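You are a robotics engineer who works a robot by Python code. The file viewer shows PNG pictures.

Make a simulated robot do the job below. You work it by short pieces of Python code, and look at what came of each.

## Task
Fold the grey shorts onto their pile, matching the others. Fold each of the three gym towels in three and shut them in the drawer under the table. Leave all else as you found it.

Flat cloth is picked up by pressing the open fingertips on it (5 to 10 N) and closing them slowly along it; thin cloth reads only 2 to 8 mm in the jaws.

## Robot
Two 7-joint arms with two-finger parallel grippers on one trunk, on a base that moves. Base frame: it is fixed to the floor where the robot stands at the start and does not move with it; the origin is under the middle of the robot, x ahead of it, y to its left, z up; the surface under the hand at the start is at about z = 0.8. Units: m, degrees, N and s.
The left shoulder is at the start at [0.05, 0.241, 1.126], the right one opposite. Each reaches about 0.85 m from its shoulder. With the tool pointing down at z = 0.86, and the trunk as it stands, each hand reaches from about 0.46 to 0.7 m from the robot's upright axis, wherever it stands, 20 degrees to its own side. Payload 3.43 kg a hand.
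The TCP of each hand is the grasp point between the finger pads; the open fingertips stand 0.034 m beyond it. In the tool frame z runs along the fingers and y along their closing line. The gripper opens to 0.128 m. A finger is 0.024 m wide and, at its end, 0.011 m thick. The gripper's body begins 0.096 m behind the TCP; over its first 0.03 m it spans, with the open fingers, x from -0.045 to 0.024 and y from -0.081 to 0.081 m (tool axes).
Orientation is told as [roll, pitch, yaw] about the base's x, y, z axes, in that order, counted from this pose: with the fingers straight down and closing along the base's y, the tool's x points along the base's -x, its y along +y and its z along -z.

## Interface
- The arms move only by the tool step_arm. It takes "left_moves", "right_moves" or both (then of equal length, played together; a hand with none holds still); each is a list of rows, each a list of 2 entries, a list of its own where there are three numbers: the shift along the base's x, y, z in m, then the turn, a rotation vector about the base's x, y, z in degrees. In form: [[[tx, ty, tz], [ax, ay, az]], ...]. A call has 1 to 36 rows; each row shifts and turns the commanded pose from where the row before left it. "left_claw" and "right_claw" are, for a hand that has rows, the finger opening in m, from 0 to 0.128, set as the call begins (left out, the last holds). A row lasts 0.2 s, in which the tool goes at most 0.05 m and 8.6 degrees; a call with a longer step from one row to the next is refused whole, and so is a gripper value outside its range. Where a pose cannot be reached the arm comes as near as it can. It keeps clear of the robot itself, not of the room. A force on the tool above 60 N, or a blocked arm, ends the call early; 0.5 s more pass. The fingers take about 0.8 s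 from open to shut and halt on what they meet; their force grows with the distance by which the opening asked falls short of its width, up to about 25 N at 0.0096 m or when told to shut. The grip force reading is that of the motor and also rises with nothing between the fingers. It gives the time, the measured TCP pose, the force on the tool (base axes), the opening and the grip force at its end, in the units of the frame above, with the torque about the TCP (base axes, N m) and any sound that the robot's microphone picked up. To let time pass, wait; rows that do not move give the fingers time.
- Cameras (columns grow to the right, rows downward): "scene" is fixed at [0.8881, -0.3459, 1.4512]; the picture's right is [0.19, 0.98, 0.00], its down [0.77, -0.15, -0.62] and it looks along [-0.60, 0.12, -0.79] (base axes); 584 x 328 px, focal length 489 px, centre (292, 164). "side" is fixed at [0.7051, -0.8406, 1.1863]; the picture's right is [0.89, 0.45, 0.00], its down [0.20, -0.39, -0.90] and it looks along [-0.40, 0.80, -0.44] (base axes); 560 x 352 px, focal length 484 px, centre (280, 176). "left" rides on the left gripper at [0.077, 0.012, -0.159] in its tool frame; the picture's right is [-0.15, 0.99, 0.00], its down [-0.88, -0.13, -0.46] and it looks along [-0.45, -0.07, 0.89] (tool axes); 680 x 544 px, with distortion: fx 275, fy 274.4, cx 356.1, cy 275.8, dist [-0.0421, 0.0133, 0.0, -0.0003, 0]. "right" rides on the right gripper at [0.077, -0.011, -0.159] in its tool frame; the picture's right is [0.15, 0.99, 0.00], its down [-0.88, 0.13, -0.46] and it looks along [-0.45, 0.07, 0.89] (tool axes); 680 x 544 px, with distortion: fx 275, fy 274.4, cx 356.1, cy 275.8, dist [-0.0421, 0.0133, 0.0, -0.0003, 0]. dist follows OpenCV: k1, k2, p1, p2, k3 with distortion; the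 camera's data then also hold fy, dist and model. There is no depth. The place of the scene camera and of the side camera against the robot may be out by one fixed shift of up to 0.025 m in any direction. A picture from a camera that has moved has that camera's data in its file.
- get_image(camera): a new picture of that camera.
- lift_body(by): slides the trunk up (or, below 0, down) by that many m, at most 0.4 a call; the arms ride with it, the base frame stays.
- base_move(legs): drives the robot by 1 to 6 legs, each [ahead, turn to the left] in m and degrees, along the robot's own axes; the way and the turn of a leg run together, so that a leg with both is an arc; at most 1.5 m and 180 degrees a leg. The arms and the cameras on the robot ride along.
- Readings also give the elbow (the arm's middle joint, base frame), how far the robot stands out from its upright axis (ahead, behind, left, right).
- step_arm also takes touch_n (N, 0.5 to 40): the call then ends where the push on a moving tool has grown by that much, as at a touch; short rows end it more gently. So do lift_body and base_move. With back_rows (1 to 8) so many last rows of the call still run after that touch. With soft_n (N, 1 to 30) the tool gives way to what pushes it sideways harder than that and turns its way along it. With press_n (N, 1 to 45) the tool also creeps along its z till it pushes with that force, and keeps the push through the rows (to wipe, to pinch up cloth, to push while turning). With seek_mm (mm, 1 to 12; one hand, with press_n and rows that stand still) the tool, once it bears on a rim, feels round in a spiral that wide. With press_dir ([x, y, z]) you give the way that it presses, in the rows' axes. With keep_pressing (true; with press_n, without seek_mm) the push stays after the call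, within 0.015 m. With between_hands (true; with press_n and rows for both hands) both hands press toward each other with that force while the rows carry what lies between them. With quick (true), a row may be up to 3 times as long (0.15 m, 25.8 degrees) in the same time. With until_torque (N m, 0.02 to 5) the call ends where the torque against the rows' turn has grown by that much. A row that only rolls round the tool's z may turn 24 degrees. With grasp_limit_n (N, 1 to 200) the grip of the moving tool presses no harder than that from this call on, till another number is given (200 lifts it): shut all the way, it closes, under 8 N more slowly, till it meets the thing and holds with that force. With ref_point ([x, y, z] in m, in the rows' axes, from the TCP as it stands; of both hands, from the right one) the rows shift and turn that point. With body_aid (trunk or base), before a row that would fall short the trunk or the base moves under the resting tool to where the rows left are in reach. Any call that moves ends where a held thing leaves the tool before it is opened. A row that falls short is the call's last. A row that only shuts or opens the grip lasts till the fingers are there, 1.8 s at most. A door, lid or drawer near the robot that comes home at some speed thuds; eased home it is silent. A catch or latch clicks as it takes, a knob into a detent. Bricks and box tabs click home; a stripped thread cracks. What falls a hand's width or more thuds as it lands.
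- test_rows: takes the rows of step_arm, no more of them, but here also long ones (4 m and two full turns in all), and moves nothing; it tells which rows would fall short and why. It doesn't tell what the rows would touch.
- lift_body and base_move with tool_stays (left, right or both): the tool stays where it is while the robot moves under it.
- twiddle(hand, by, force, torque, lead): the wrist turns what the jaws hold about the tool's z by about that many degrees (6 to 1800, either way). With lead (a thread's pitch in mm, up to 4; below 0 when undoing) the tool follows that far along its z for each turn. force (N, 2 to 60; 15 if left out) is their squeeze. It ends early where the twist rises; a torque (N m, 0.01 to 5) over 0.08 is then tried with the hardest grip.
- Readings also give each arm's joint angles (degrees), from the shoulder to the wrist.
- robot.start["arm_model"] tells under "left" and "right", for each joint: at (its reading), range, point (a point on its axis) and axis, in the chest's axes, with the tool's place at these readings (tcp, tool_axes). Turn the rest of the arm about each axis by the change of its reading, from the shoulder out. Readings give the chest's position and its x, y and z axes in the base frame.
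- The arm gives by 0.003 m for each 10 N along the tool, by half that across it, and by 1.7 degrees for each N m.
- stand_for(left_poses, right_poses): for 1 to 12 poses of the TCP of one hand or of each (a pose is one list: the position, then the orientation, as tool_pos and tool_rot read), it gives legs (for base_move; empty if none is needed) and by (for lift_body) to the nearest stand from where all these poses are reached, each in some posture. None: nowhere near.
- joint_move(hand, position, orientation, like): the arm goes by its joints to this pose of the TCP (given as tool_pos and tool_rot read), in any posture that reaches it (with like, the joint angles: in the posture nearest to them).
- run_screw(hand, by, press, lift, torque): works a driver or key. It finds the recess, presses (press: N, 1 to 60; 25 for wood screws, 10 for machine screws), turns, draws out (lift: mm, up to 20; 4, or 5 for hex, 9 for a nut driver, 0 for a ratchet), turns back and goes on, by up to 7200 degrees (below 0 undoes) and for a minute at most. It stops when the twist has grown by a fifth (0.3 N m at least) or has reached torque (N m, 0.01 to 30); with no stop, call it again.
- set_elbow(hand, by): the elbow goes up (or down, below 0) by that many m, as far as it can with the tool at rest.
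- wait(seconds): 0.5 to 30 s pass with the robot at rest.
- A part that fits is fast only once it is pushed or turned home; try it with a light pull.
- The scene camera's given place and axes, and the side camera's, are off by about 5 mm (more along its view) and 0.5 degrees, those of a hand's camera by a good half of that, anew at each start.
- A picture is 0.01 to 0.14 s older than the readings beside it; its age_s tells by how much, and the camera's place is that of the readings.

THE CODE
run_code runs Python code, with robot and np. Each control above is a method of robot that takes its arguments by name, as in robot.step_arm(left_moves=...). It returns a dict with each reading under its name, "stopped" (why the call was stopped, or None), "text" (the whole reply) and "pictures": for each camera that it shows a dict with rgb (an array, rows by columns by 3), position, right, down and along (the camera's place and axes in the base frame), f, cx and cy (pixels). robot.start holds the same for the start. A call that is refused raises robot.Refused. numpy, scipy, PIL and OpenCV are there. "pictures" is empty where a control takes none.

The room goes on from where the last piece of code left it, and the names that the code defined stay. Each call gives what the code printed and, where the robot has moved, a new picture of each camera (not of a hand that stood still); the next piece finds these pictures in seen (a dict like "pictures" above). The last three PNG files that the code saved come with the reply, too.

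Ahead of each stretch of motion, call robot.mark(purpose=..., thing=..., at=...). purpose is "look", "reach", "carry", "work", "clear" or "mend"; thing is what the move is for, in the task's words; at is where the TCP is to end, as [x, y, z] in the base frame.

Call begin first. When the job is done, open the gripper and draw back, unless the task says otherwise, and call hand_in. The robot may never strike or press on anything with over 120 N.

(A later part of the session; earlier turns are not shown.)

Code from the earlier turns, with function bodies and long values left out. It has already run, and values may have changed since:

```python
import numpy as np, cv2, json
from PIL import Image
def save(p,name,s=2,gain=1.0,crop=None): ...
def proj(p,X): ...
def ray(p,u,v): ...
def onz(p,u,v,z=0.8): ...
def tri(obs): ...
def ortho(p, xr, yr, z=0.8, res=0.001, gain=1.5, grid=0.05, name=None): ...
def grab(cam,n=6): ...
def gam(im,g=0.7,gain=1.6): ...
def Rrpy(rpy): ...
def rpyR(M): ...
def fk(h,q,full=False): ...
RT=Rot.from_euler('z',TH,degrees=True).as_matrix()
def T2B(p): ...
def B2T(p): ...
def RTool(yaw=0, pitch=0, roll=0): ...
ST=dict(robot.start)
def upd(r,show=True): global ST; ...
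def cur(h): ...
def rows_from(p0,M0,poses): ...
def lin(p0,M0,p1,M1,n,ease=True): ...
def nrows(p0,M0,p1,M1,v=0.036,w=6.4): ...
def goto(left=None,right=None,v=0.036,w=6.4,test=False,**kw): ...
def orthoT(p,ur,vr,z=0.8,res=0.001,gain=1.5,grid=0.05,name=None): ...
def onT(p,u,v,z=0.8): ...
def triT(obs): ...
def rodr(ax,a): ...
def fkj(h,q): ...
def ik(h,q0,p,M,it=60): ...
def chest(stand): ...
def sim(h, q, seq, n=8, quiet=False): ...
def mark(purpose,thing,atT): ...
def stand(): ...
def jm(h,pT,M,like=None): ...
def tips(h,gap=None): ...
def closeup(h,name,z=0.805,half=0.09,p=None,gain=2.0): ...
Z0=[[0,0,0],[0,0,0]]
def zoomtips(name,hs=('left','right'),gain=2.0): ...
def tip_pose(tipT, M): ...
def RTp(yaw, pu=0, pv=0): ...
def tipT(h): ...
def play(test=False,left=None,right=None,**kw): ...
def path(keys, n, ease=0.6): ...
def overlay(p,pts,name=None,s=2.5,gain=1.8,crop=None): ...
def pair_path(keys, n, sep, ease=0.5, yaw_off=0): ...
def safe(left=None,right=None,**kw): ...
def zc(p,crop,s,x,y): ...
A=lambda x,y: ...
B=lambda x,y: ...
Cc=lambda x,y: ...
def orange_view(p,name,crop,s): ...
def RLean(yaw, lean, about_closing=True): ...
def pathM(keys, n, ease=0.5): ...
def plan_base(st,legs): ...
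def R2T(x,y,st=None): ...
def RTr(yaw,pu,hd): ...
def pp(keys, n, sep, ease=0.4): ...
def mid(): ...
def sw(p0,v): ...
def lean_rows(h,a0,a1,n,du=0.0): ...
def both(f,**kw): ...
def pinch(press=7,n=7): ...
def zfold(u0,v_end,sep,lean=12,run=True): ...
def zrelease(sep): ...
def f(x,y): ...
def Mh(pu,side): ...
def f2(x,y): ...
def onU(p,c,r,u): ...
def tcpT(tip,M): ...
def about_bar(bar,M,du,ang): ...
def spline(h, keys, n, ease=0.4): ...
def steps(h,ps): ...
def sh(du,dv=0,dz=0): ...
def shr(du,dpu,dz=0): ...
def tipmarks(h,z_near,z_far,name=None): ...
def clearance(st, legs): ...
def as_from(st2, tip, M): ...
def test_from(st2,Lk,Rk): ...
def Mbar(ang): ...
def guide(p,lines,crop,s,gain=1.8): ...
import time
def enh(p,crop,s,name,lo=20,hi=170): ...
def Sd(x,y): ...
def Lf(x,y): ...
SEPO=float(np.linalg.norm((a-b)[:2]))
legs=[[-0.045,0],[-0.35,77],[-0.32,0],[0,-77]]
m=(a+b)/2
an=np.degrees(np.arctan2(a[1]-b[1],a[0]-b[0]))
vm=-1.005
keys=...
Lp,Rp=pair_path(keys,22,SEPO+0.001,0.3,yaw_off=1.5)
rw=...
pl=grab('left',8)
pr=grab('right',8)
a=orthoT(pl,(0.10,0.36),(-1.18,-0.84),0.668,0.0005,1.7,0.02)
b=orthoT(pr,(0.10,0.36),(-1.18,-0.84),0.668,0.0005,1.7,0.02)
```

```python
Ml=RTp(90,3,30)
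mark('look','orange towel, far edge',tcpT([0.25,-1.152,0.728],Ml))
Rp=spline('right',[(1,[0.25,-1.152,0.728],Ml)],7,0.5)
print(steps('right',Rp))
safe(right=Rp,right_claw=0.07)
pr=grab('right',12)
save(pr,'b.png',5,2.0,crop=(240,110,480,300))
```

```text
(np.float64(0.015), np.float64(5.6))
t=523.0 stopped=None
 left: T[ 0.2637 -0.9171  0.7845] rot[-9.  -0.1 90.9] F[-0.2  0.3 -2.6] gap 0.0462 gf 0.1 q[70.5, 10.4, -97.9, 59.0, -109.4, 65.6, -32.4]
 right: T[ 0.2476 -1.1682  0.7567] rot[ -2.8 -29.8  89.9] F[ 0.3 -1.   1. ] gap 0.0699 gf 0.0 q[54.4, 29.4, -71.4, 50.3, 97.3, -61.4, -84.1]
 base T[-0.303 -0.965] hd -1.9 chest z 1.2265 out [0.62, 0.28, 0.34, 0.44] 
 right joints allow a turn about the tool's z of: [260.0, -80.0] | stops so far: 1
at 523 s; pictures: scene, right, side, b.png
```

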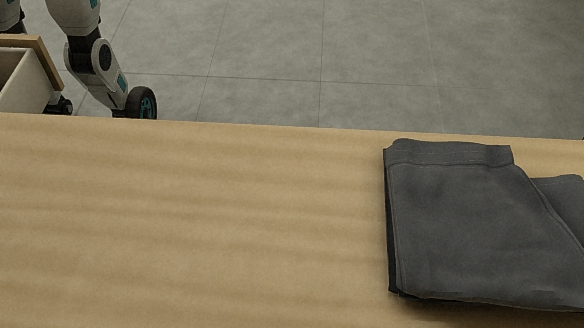

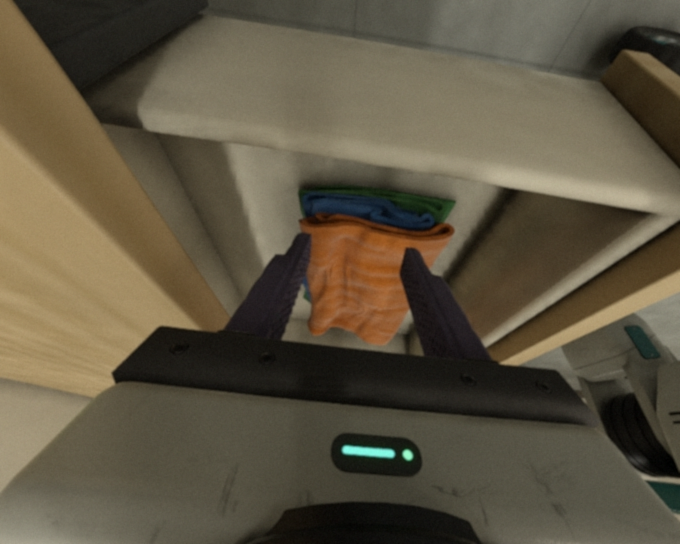

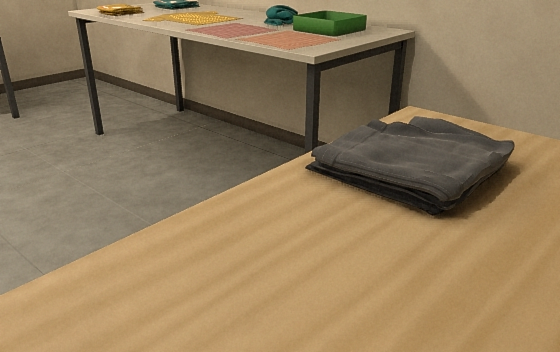

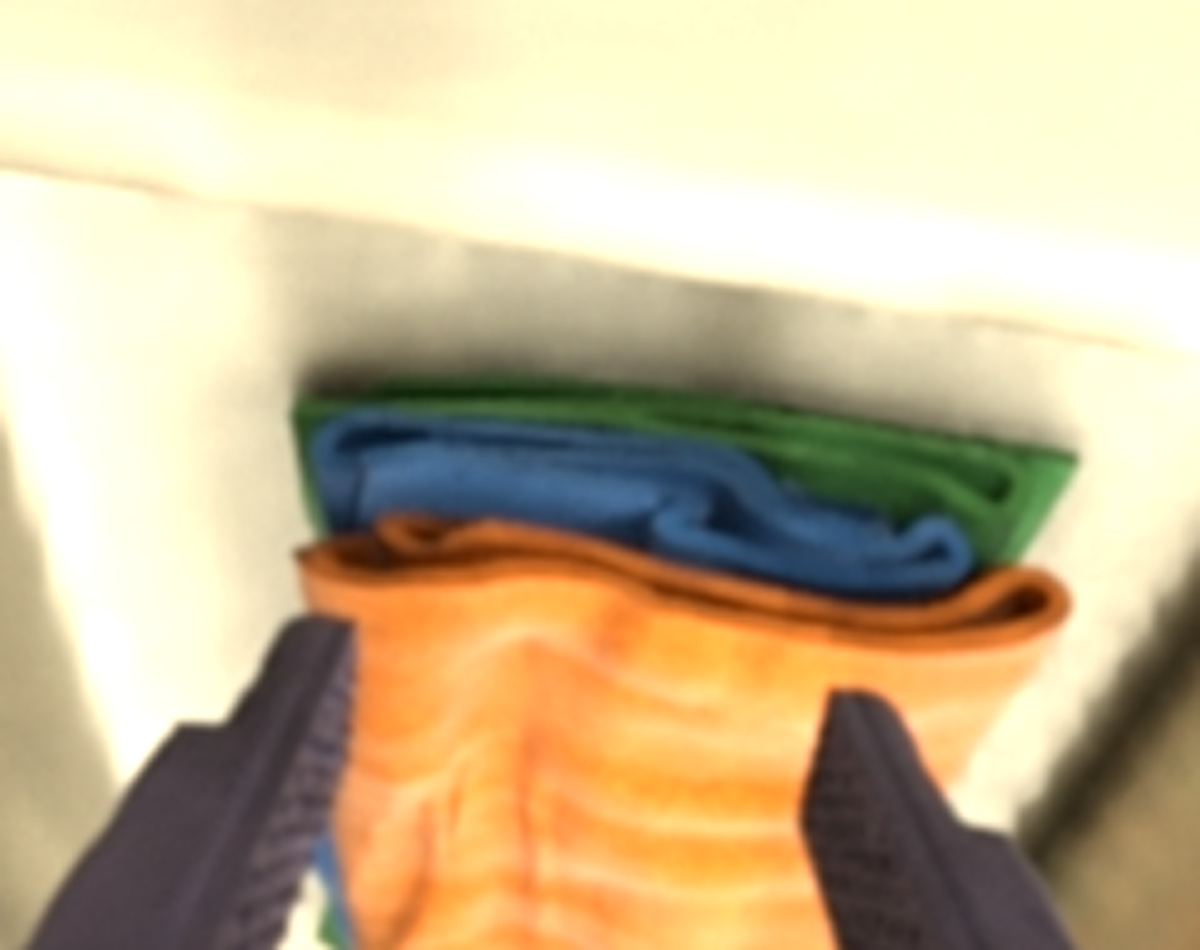

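```python
pr=grab('right',24)
def profile(p,v,name,ur=(0.13,0.34),zr=(0.61,0.71),res=0.00016,gain=2.4):
    us=np.arange(ur[0],ur[1],res); zs=np.arange(zr[1],zr[0],-res)
    Z,U=np.meshgrid(zs,us,indexing='ij'); P=np.stack([U,np.full_like(U,v),Z],-1)@RT.T
    uv=proj(p,P).astype(np.float32)
    im=p['rgb']+1.0*(p['rgb']-cv2.GaussianBlur(p['rgb'],(0,0),1.3))
    im=cv2.remap(im,uv[...,0],uv[...,1],cv2.INTER_CUBIC)
    im=(np.clip(im*gain/255,0,1)**0.75*255).astype(np.uint8).copy()
    for u in np.arange(0.14,0.34,0.02):
        c=int((u-ur[0])/res); cv2.line(im,(c,0),(c,12),(255,0,0),1); cv2.putText(im,f'{u:.2f}',(c+2,24),0,0.5,(255,0,0),1)
    for z in np.arange(0.62,0.71,0.02):
        r=int((zr[1]-z)/res); cv2.line(im,(0,r),(12,r),(255,0,0),1); cv2.putText(im,f'{z:.2f}',(14,r+4),0,0.5,(255,0,0),1)
    Image.fromarray(im).save(name)
profile(pr,-1.127,'a.png')
```

```text
at 523 s; pictures: a.png
```

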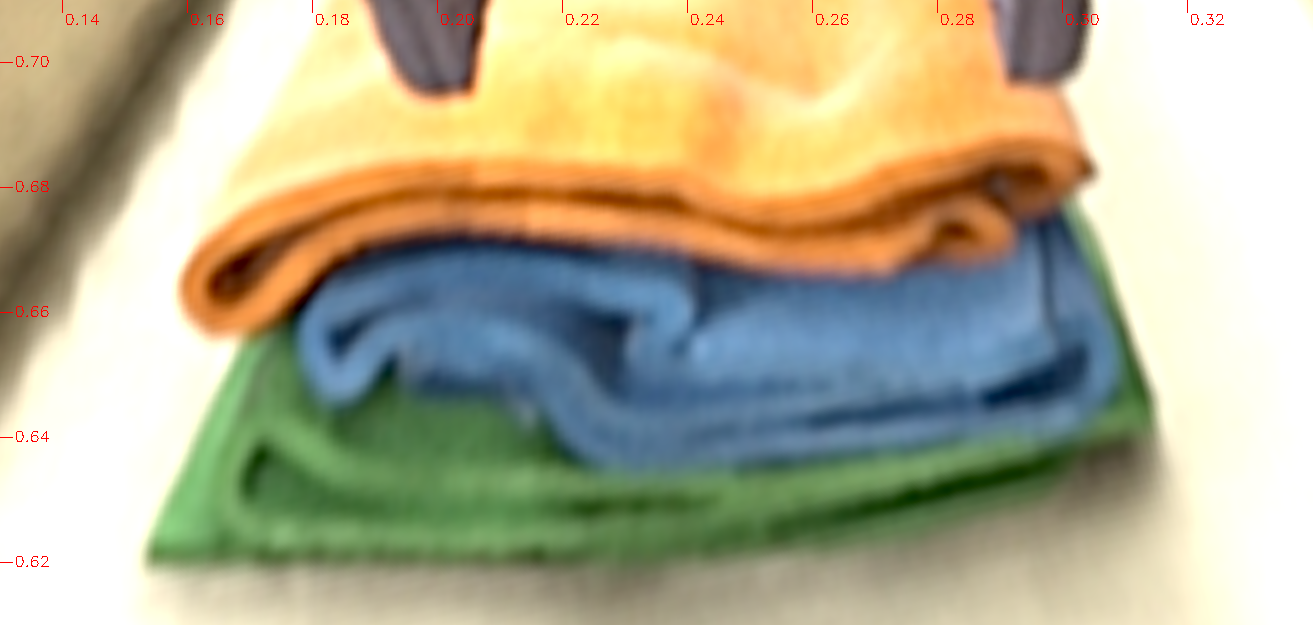

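```python
mark('reach','drawer handle',tcpT([0.047,-1.04,0.669],RTp(90,25,0)))
Rp=spline('right',[(0.35,[0.22,-1.135,0.80],RTp(90,4,19)),(1,[0.045,-1.05,0.815],RTp(90,14,0))],12,0.4)
Lp=spline('left',[(0.35,[0.255,-0.88,0.815],RTp(90,6,-8)),(1,[0.21,-0.70,0.825],RTp(90,2,-28))],12,0.4)
print(steps('left',Lp),steps('right',Rp))
safe(left=Lp,right=Rp,right_claw=0.026)
pl=grab('left',16); pr=grab('right',10)
profile(pl,-0.866,'a.png',gain=2.0)
save(pr,'b.png',3,1.8,crop=(120,100,480,340))
```

```text
(np.float64(0.03), np.float64(3.0)) (np.float64(0.032), np.float64(3.3))
t=526.0 stopped=None
 left: T[ 0.2091 -0.6837  0.8557] rot[-2.2 28.4 90.1] F[ 0.   0.  -1.1] gap 0.0462 gf 0.1 q[62.6, 57.8, -79.0, 77.5, -73.2, 64.3, -77.8]
 right: T[ 0.0378 -1.0496  0.8487] rot[-14.   0.  90.] F[ 0.9 -1.1  0.1] gap 0.0264 gf 0.0 q[63.3, 28.3, -95.2, 122.7, 46.6, -89.2, 4.4]
 base T[-0.303 -0.965] hd -1.9 chest z 1.2257 out [0.56, 0.28, 0.56, 0.43] 
 left joints allow a turn about the tool's z of: [90.0, -250.0] | right joints allow a turn about the tool's z of: [220.0, -210.0] | stops so far: 1
at 526 s; pictures: scene, right, left, side, a.png, b.png
```

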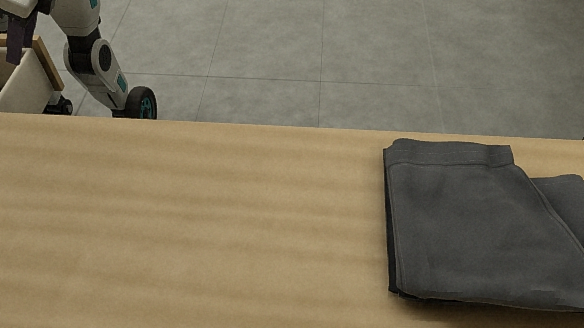

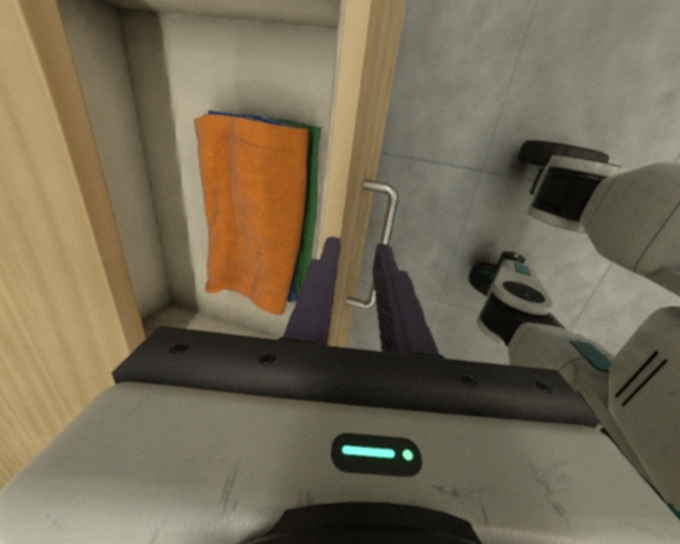

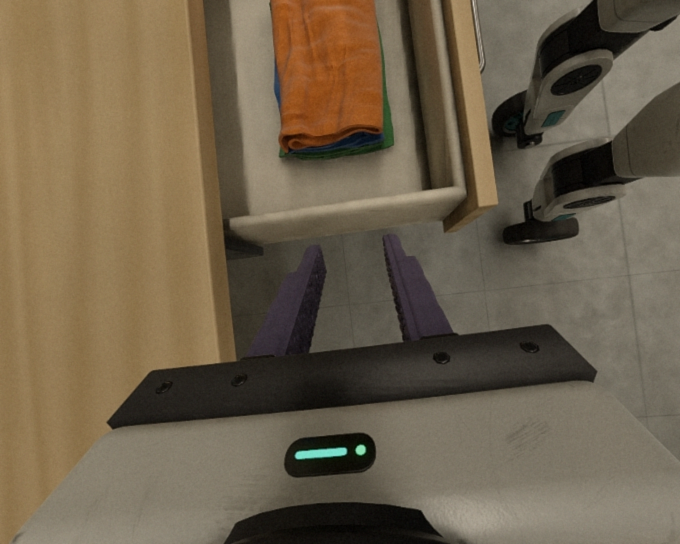

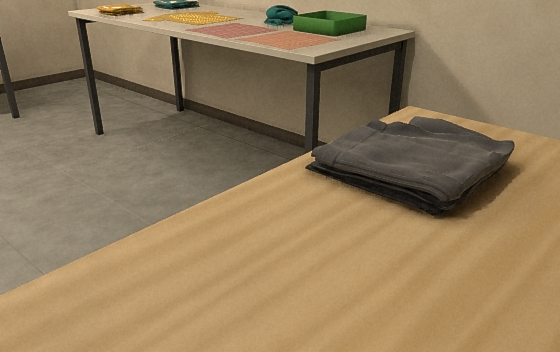

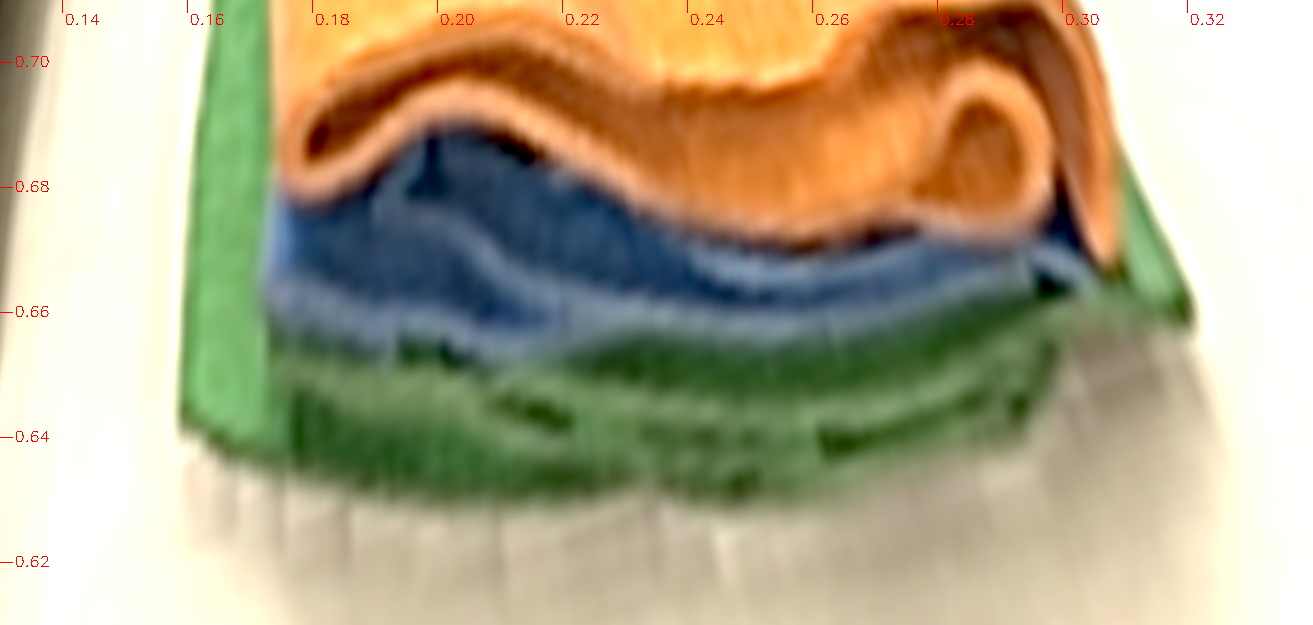

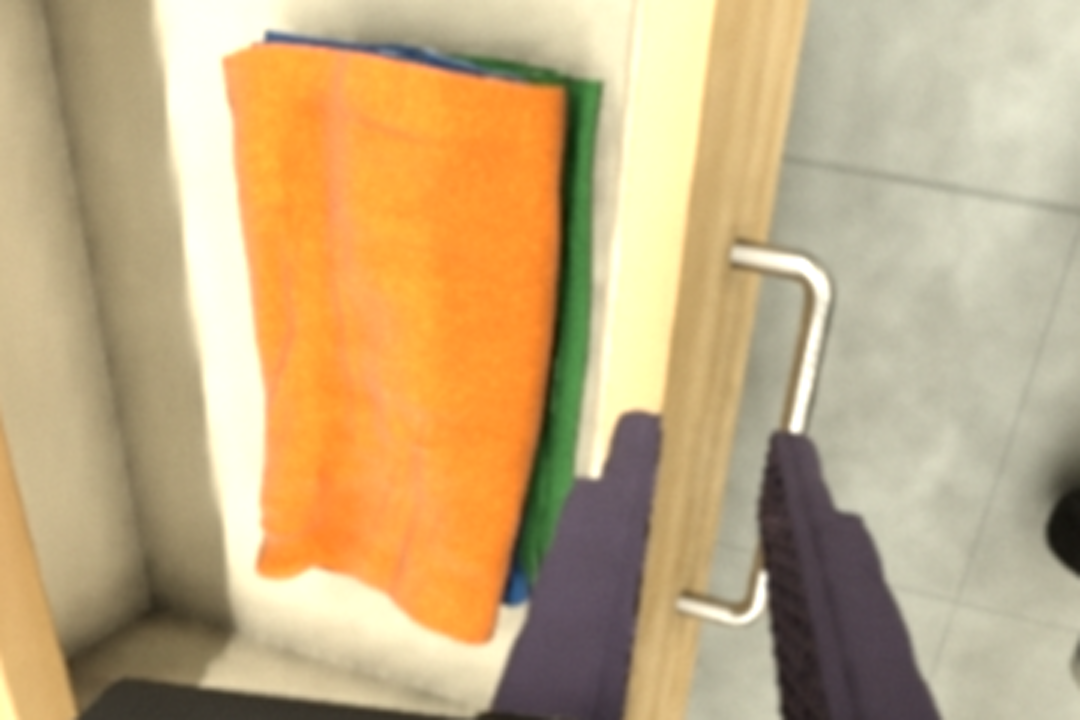

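```python
p0=robot.start['pictures']
print(p0.keys())
orthoT(p0['scene'],(0.30,0.95),(-0.80,0.0),0.803,0.001,1.4,0.05,'a.png')
orthoT(p0['right'],(0.30,1.05),(-1.45,-0.2),0.803,0.0012,1.4,0.05,'b.png')
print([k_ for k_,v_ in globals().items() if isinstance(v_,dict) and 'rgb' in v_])
import os; print(sorted(os.listdir('.'))[:80])
```

```text
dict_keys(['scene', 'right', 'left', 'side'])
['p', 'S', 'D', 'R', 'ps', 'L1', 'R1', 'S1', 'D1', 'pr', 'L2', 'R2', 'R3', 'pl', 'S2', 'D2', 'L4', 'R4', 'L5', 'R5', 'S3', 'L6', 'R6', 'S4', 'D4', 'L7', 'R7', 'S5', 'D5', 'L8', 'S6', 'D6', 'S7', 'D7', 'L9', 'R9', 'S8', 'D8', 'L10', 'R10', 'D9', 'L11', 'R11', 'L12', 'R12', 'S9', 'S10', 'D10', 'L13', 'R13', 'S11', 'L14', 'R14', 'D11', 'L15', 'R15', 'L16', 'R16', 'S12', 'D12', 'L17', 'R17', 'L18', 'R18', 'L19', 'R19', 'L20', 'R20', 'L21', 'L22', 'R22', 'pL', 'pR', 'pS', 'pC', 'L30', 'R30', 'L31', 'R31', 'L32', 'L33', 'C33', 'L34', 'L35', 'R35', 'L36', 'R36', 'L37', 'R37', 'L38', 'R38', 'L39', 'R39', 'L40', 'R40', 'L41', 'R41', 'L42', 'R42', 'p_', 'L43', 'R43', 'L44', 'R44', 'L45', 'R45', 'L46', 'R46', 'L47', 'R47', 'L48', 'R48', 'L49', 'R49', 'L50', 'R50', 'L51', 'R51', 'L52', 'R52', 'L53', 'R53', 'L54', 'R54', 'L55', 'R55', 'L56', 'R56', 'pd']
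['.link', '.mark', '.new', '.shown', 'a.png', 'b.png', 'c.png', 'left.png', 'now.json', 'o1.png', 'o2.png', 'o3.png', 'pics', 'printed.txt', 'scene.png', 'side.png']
at 526 s; pictures: a.png, b.png
```

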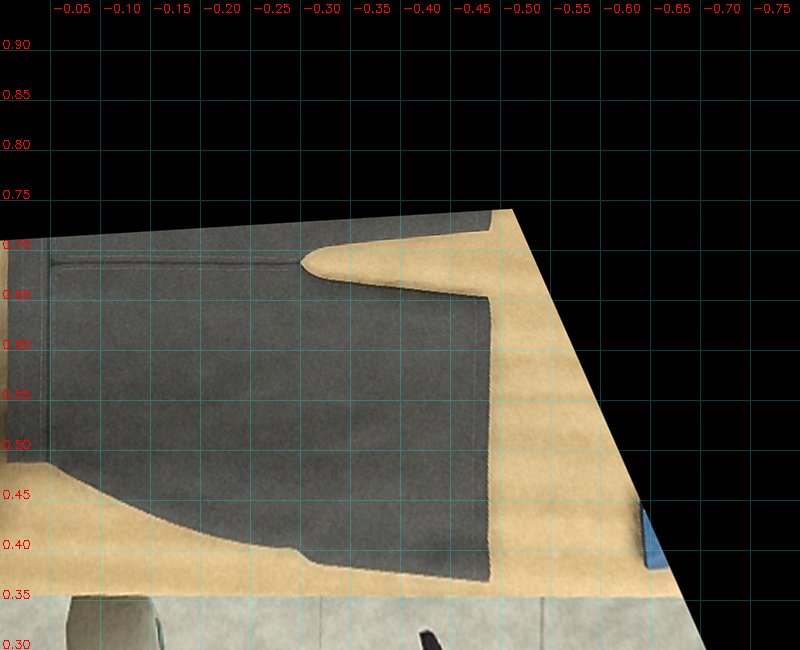

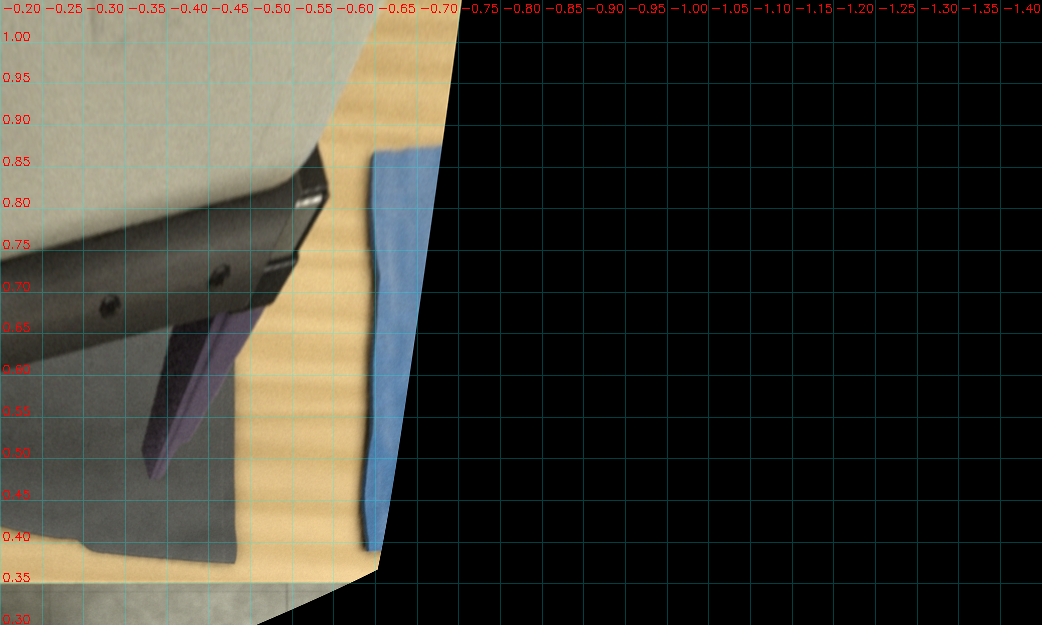

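```python
mark('mend','hump in the towel stack',tcpT([0.198,-1.092,0.662],RTp(90,4,0)))
Ms=RTp(90,4,0)
Lp=spline('left',[(0.5,[0.228,-0.845,0.80],RTp(90,3,-10)),(0.8,[0.24,-0.908,0.735],Ms),(1,[0.238,-0.912,0.692],Ms)],14,0.35)
Rp=spline('right',[(0.5,[0.185,-1.08,0.80],RTp(90,8,0)),(0.8,[0.238,-1.092,0.735],Ms),(1,[0.238,-1.092,0.692],Ms)],14,0.35)
print(steps('left',Lp),steps('right',Rp))
r=safe(left=Lp,right=Rp,left_claw=0.012,right_claw=0.012)
pl_b=grab('left',6); pr_b=grab('right',6)
if r is not None and r['stopped'] is None:
    Lp,Rp=pp([(0,0.238,-1.002,0.692,4),(0.35,0.234,-1.002,0.668,4),(0.65,0.218,-1.002,0.6635,4),(1,0.203,-1.002,0.662,4)],10,0.18,0.3)
    safe(left=Lp,right=Rp)
pl=grab('left',6); pr=grab('right',6)
a=np.hstack([orthoT(pl_b,(0.10,0.36),(-1.18,-0.84),0.668,0.0005,1.7,0.02),orthoT(pr_b,(0.10,0.36),(-1.18,-0.84),0.66,0.0005,1.9,0.02)])
b=np.hstack([orthoT(pl,(0.10,0.36),(-1.18,-0.84),0.668,0.0005,1.7,0.02),orthoT(pr,(0.10,0.36),(-1.18,-0.84),0.66,0.0005,1.9,0.02)])
Image.fromarray(np.vstack([a,b])).save('a.png')
save(pr,'b.png',5,2.0,crop=(230,150,500,330))
```

```text
(np.float64(0.031), np.float64(3.6)) (np.float64(0.028), np.float64(1.4))
t=529.2 stopped=None
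 left: T[ 0.2353 -0.9122  0.7247] rot[-3.6 -0.2 90.3] F[ 0.   0.2 -0.1] gap 0.0122 gf 0.0 q[64.4, 7.6, -98.4, 51.1, -107.0, 63.3, -38.0]
 right: T[ 0.2348 -1.0923  0.7252] rot[-3.8 -0.1 90.1] F[ 1.3 -1.9  0.6] gap 0.0123 gf 0.1 q[61.2, 12.5, -90.5, 53.6, 67.5, -65.5, -45.8]
 base T[-0.303 -0.965] hd -1.9 chest z 1.226 out [0.6, 0.28, 0.33, 0.35] 
 left joints allow a turn about the tool's z of: [130.0, -220.0] | right joints allow a turn about the tool's z of: [250.0, -130.0] | stops so far: 1
t=531.5 stopped=None
 left: T[ 0.201  -0.9124  0.6973] rot[-4.3 -0.2 89.8] F[2.9 1.6 1.6] gap 0.012 gf 0.1 q[61.7, 10.3, -101.2, 58.4, -111.6, 60.5, -31.1]
 right: T[ 0.2015 -1.0919  0.6972] rot[-4.3  0.  90.1] F[ 3.  -0.1  3.3] gap 0.0122 gf 0.1 q[57.4, 15.4, -91.9, 60.3, 62.8, -63.2, -39.9]
 base T[-0.303 -0.965] hd -1.9 chest z 1.226 out [0.57, 0.28, 0.35, 0.37] 
 left joints allow a turn about the tool's z of: [140.0, -220.0] | right joints allow a turn about the tool's z of: [250.0, -130.0] | stops so far: 1
at 532 s; pictures: scene, right, left, side, a.png, b.png
```

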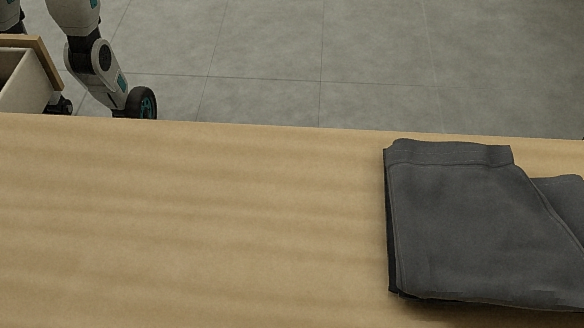

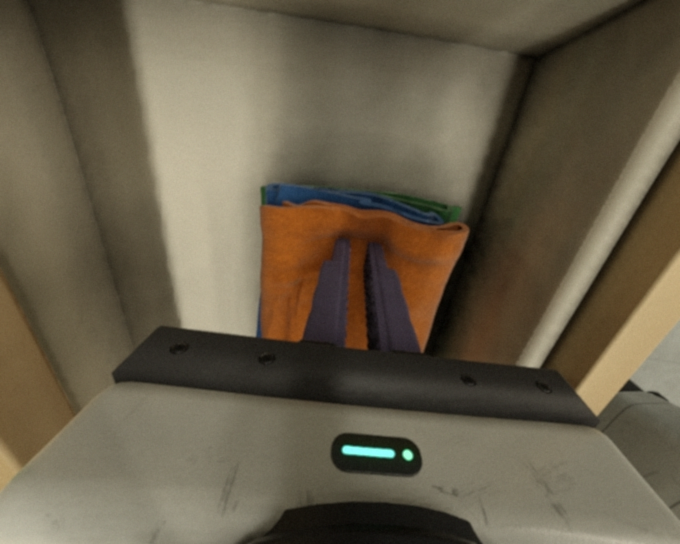

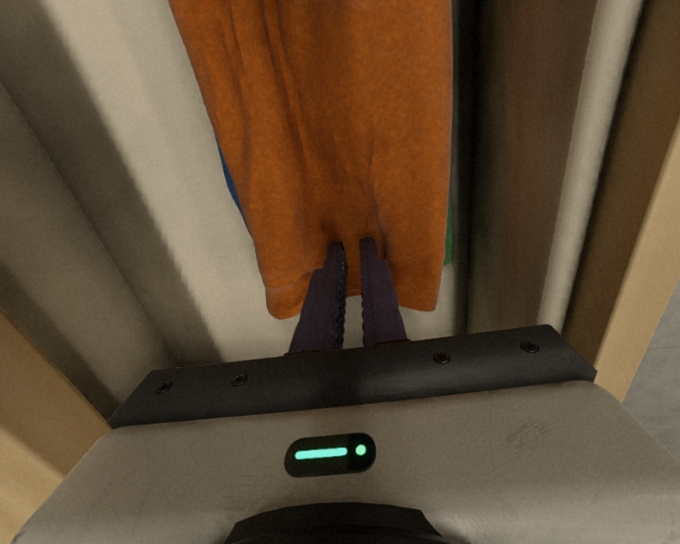

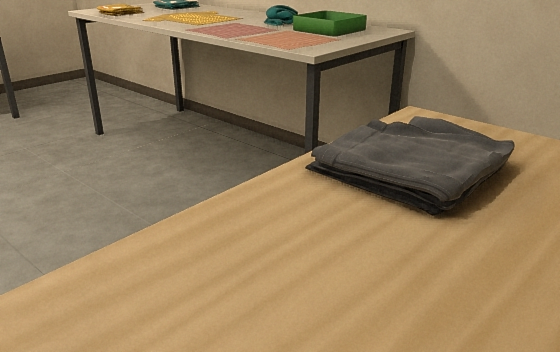

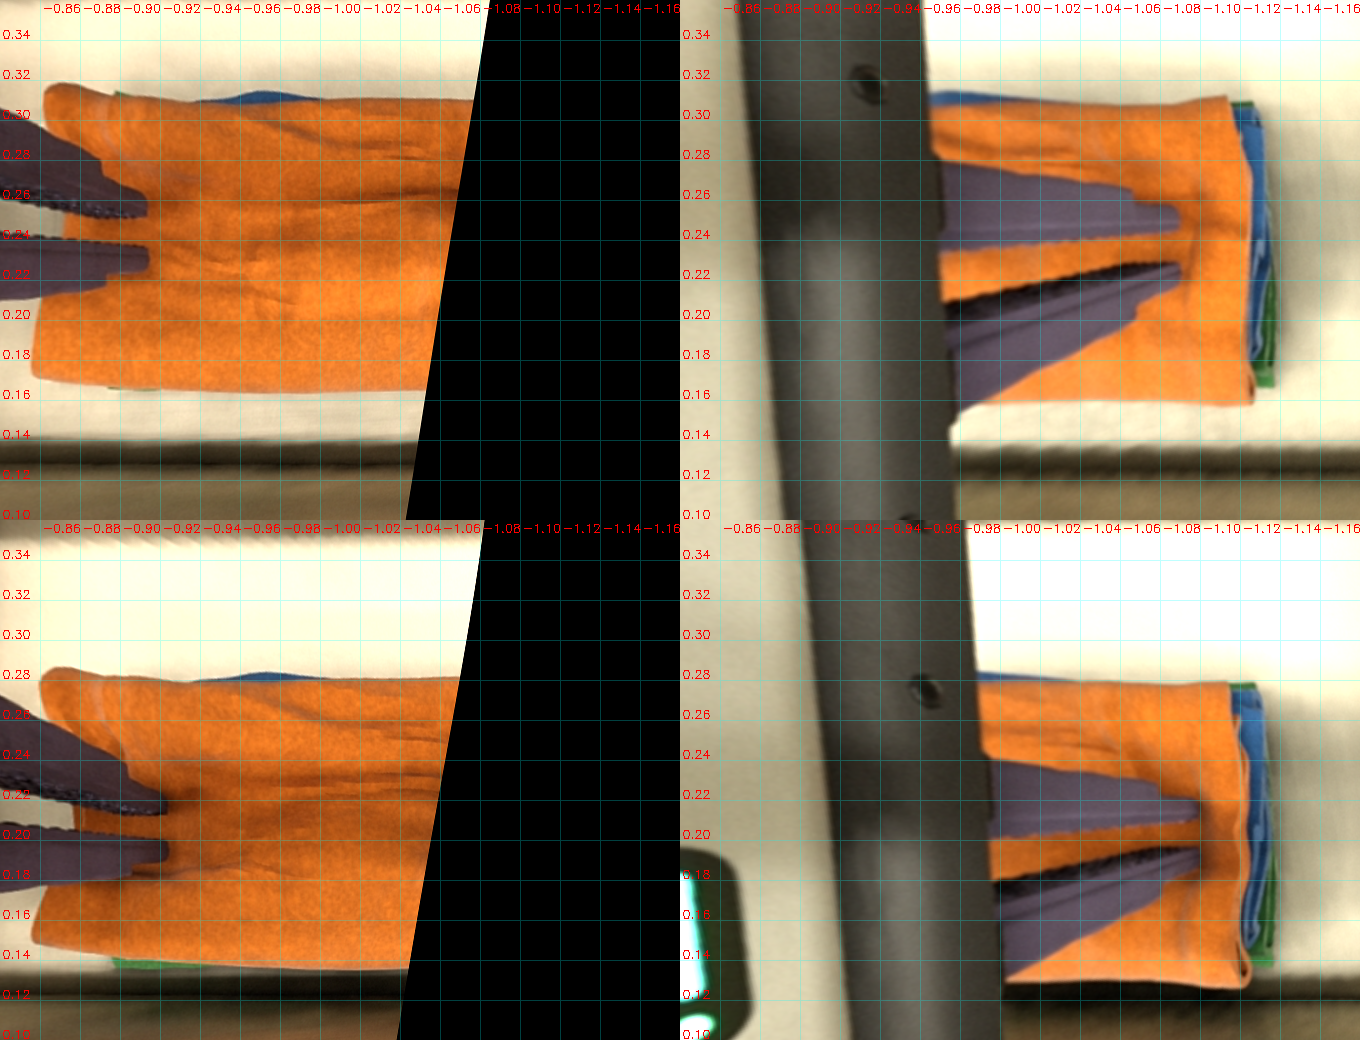

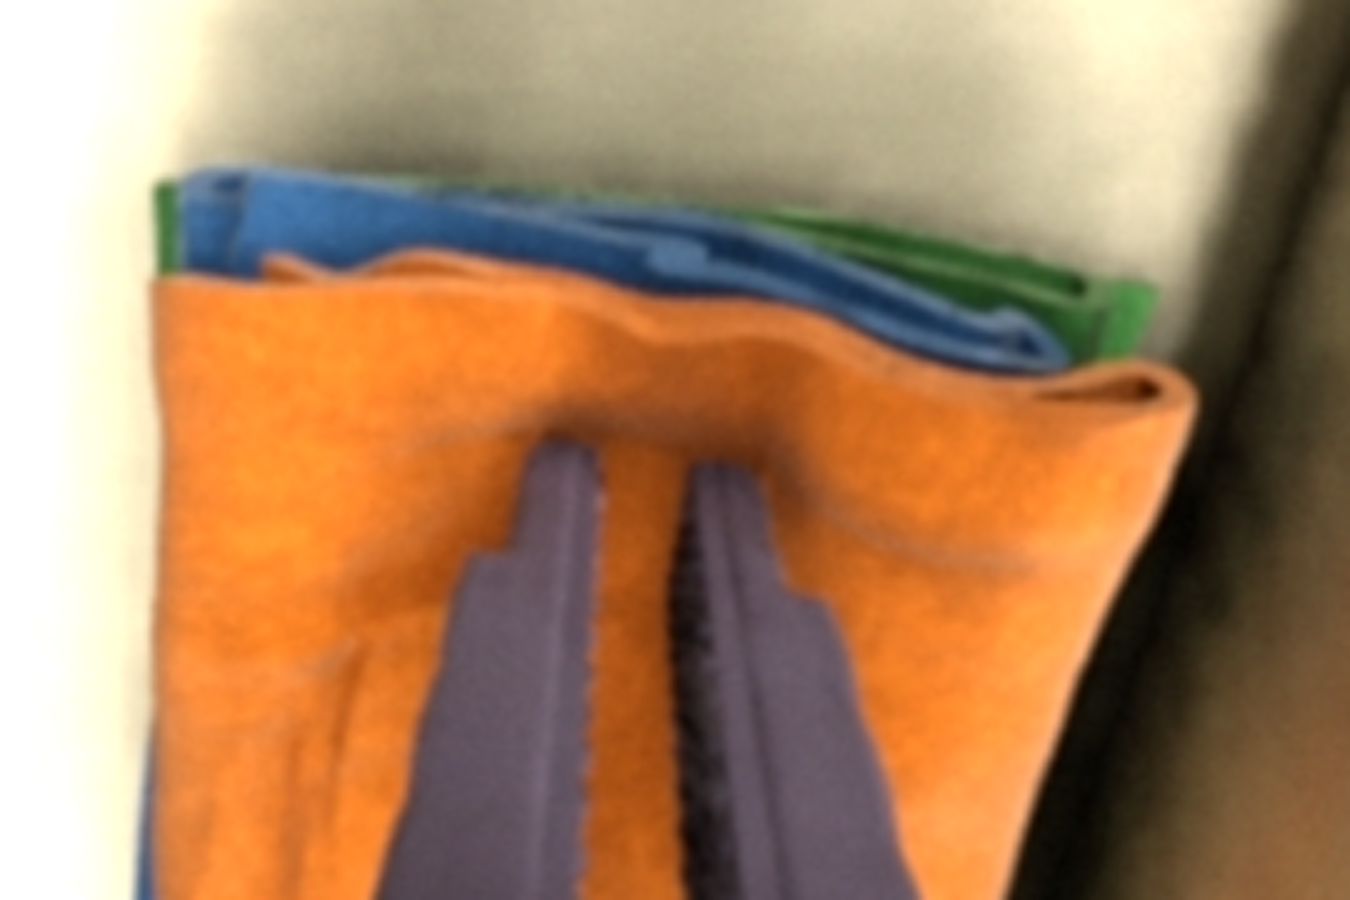

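```python
bar=np.array([0.039,-1.03,0.684]); Mg=RTp(90,28,0); d=B2T(Mg[:,2])
mark('reach','drawer handle',tcpT(bar+0.017*d,Mg))
pre=bar+d*(0.017-0.045)
Rp=spline('right',[(0.14,[0.205,-1.092,0.715],RTp(90,4,0)),(0.32,[0.175,-1.085,0.795],RTp(90,6,0)),(0.52,[0.09,-1.06,0.812],RTp(90,12,0)),(0.76,[0.012,-1.036,0.772],RTp(90,22,0)),(1,pre,Mg)],20,0.3)
Lp=spline('left',[(0.14,[0.205,-0.912,0.715],RTp(90,4,0)),(0.32,[0.195,-0.885,0.80],RTp(90,4,0)),(0.6,[0.155,-0.79,0.865],RTp(90,3,0)),(1,[0.11,-0.72,0.89],RTp(90,3,0))],20,0.3)
print(steps('left',Lp),steps('right',Rp))
# test the whole: approach, grip and push
def hp(u,pu): 
    M=RTp(90,pu,0); return tip_pose(np.array([u,bar[1],bar[2]])+0.017*B2T(M[:,2]),M)
ext=[hp(0.039,28),hp(0.12,31),hp(0.22,36),hp(0.33,42)]
play(test=True,left=Lp+[Lp[-1]]*4,right=Rp+ext)
```

```text
(np.float64(0.029), np.float64(0.3)) (np.float64(0.03), np.float64(2.6))
every row is in reach
at 532 s; pictures: scene, side
```

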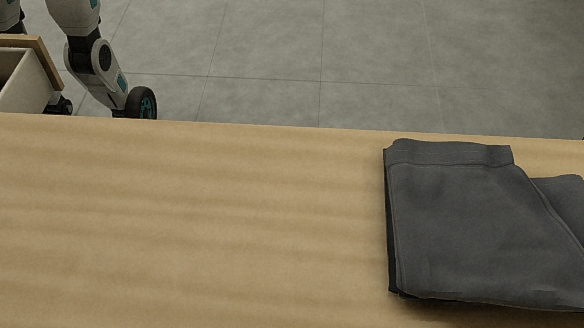

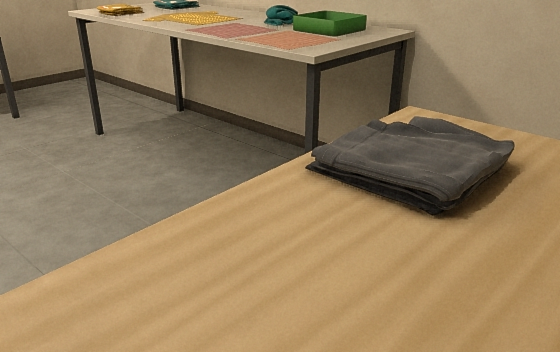

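```python
Lp=spline('left',[(0.14,[0.205,-0.912,0.715],RTp(90,4,0)),(0.32,[0.198,-0.885,0.80],RTp(90,4,-3)),(0.6,[0.17,-0.80,0.86],RTp(90,3,-14)),(1,[0.14,-0.73,0.88],RTp(90,3,-25))],20,0.3)
print(steps('left',Lp))
safe(left=Lp,right=Rp,right_claw=0.028,left_claw=0.06)
print(tipT('right'))
pl=grab('left',12); pr=grab('right',8)
profile(pl,-0.875,'a.png',ur=(0.11,0.32),gain=2.2)
orthoT(pl,(0.0,0.36),(-1.2,-0.8),0.668,0.0005,1.7,0.02,'b.png')
L=[([[0.039,v,0.684] for v in np.arange(-0.93,-1.09,-0.02)],(255,0,0),2)]
Image.fromarray(guide(pr,L,(250,110,470,330),4)).save('c.png')
```

```text
(np.float64(0.029), np.float64(2.7))
t=536.3 stopped=None
 left: T[ 0.1381 -0.7155  0.9097] rot[-3.  25.3 89.9] F[ 1.   1.1 -0.6] gap 0.0597 gf 0.2 q[69.6, 69.7, -84.3, 105.1, -80.2, 61.9, -58.4]
 right: T[ 0.0092 -1.0296  0.7376] rot[-27.9   0.1  90. ] F[ 0.2 -0.4  2. ] gap 0.0281 gf 0.0 q[50.4, 20.7, -112.6, 112.8, 13.0, -84.7, 18.9]
 base T[-0.303 -0.965] hd -1.9 chest z 1.2261 out [0.49, 0.28, 0.59, 0.4] 
 left joints allow a turn about the tool's z of: [110.0, -230.0] | right joints allow a turn about the tool's z of: [170.0, -230.0] | stops so far: 1
[ 0.02513258 -1.02968994  0.70755201]
at 536 s; pictures: scene, right, left, side, a.png, b.png, c.png
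```

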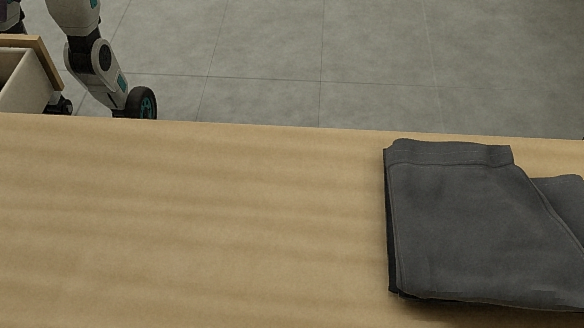

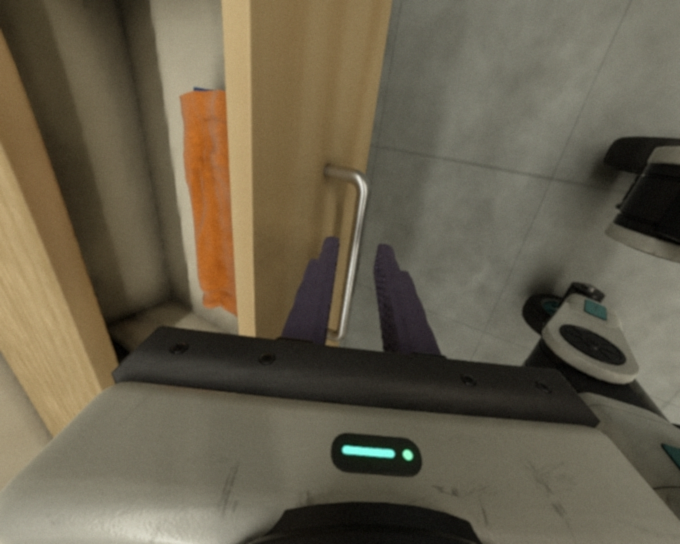

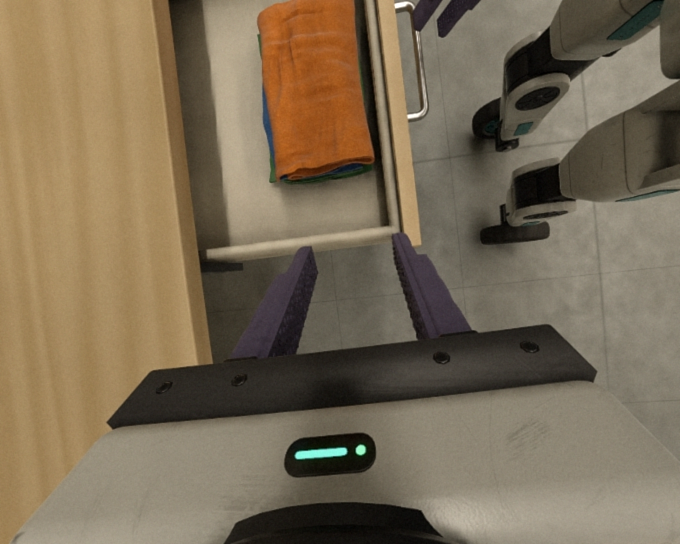

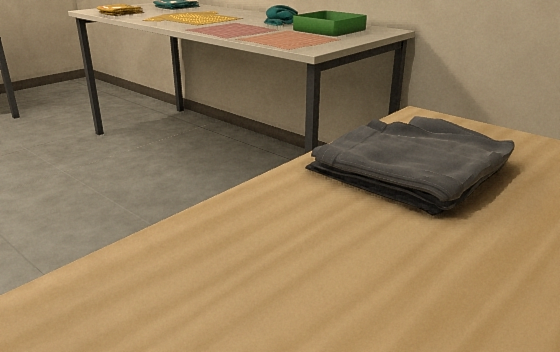

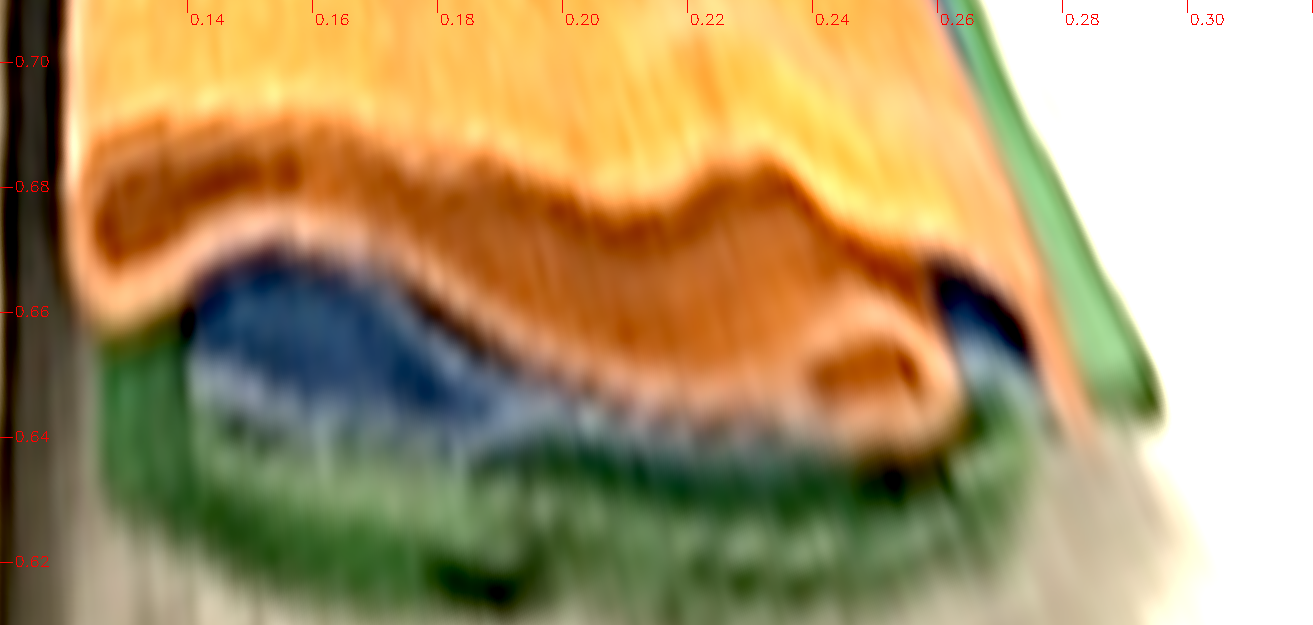

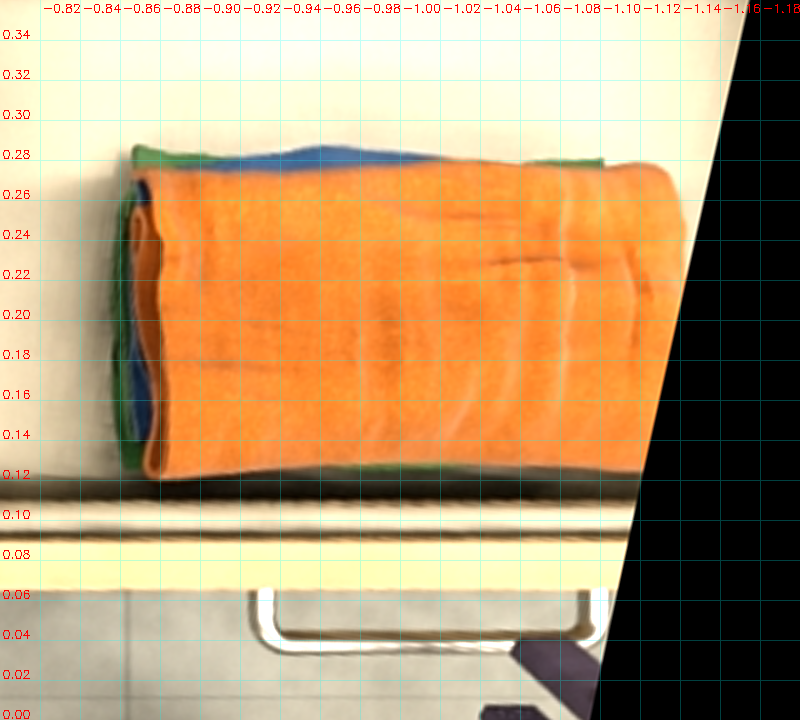

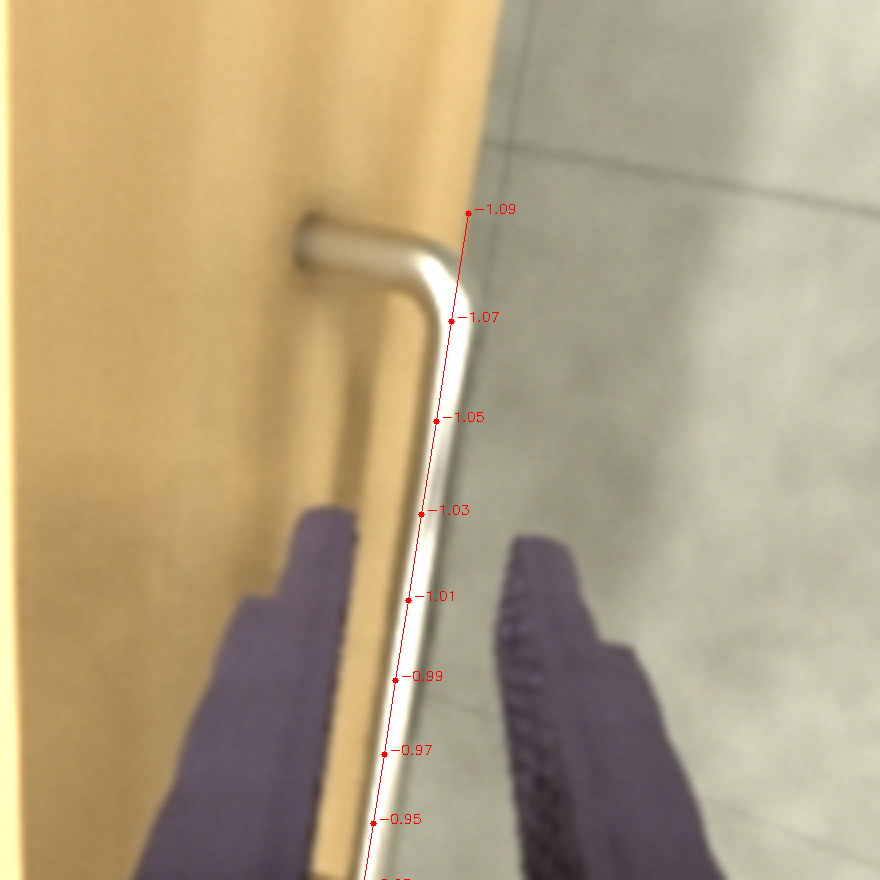

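```python
p0_,M0_=cur('right')
r=safe(right=lin(p0_,M0_,*hp(0.039,28),4))
if r is not None and r['stopped'] is None:
    upd(robot.step_arm(right_moves=[Z0]*3,right_claw=0,grasp_limit_n=20))
    if 0.007<ST['right_finger_gap']<0.016:
        mark('work','drawer',tcpT(np.array([0.323,bar[1],bar[2]])+0.017*B2T(RTp(90,42,0)[:,2]),RTp(90,42,0)))
        n=16; Rp=[]
        for i in range(1,n+1):
            s=i/n; s=0.3*s+0.7*(0.5-0.5*np.cos(np.pi*s))
            Rp.append(hp(0.039+s*(0.304-0.039),28+13*s))
        print(steps('right',Rp))
        safe(right=Rp)
print(tipT('right'))
```

```text
t=537.5 stopped=None
 left: T[ 0.1381 -0.7155  0.9098] rot[-3.1 25.2 89.9] F[ 1.   1.1 -0.6] gap 0.0597 gf 0.0 q[69.7, 69.7, -84.3, 105.1, -80.3, 61.9, -58.3]
 right: T[ 0.031  -1.0301  0.6992] rot[-27.8   0.1  90. ] F[ 0.8 -0.3  2. ] gap 0.0281 gf 0.1 q[48.7, 19.6, -112.6, 103.3, 12.0, -77.1, 17.5]
 base T[-0.303 -0.965] hd -1.9 chest z 1.2261 out [0.49, 0.28, 0.59, 0.39] 
 right joints allow a turn about the tool's z of: [180.0, -220.0] | stops so far: 1
t=539.1 stopped=None
 left: T[ 0.138  -0.7154  0.9097] rot[-3.  25.2 89.9] F[ 1.   1.1 -0.6] gap 0.0597 gf 0.1 q[69.7, 69.7, -84.3, 105.1, -80.3, 61.9, -58.3]
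 right: T[ 0.0314 -1.0302  0.6991] rot[-27.9   0.2  90.2] F[0.8 0.  2.2] gap 0.0118 gf 18.9 q[48.7, 19.6, -112.7, 103.3, 12.0, -77.0, 17.3]
 base T[-0.303 -0.965] hd -1.9 chest z 1.2261 out [0.49, 0.28, 0.59, 0.39] 
 right joints allow a turn about the tool's z of: [180.0, -220.0] | stops so far: 1
(np.float64(0.023), np.float64(1.1))
t=542.7 stopped=None
 left: T[ 0.1375 -0.7155  0.9106] rot[-3.1 25.2 89.9] F[-0.1  1.  -1.3] gap 0.0597 gf 0.0 q[69.7, 69.7, -84.3, 105.1, -80.3, 61.9, -58.3]
 right: T[ 0.2857 -1.0297  0.695 ] rot[-40.2   0.   90.2] F[-14.1  -3.3   0.7] gap 0.012 gf 18.9 q[56.4, 5.2, -107.7, 54.7, 19.2, -45.2, 3.1]
 base T[-0.303 -0.965] hd -1.9 chest z 1.2265 out [0.63, 0.28, 0.59, 0.32] 
 right joints allow a turn about the tool's z of: [220.0, -200.0] | stops so far: 1
[ 0.30760932 -1.02963849  0.66903094]
at 543 s; pictures: scene, right, side
```

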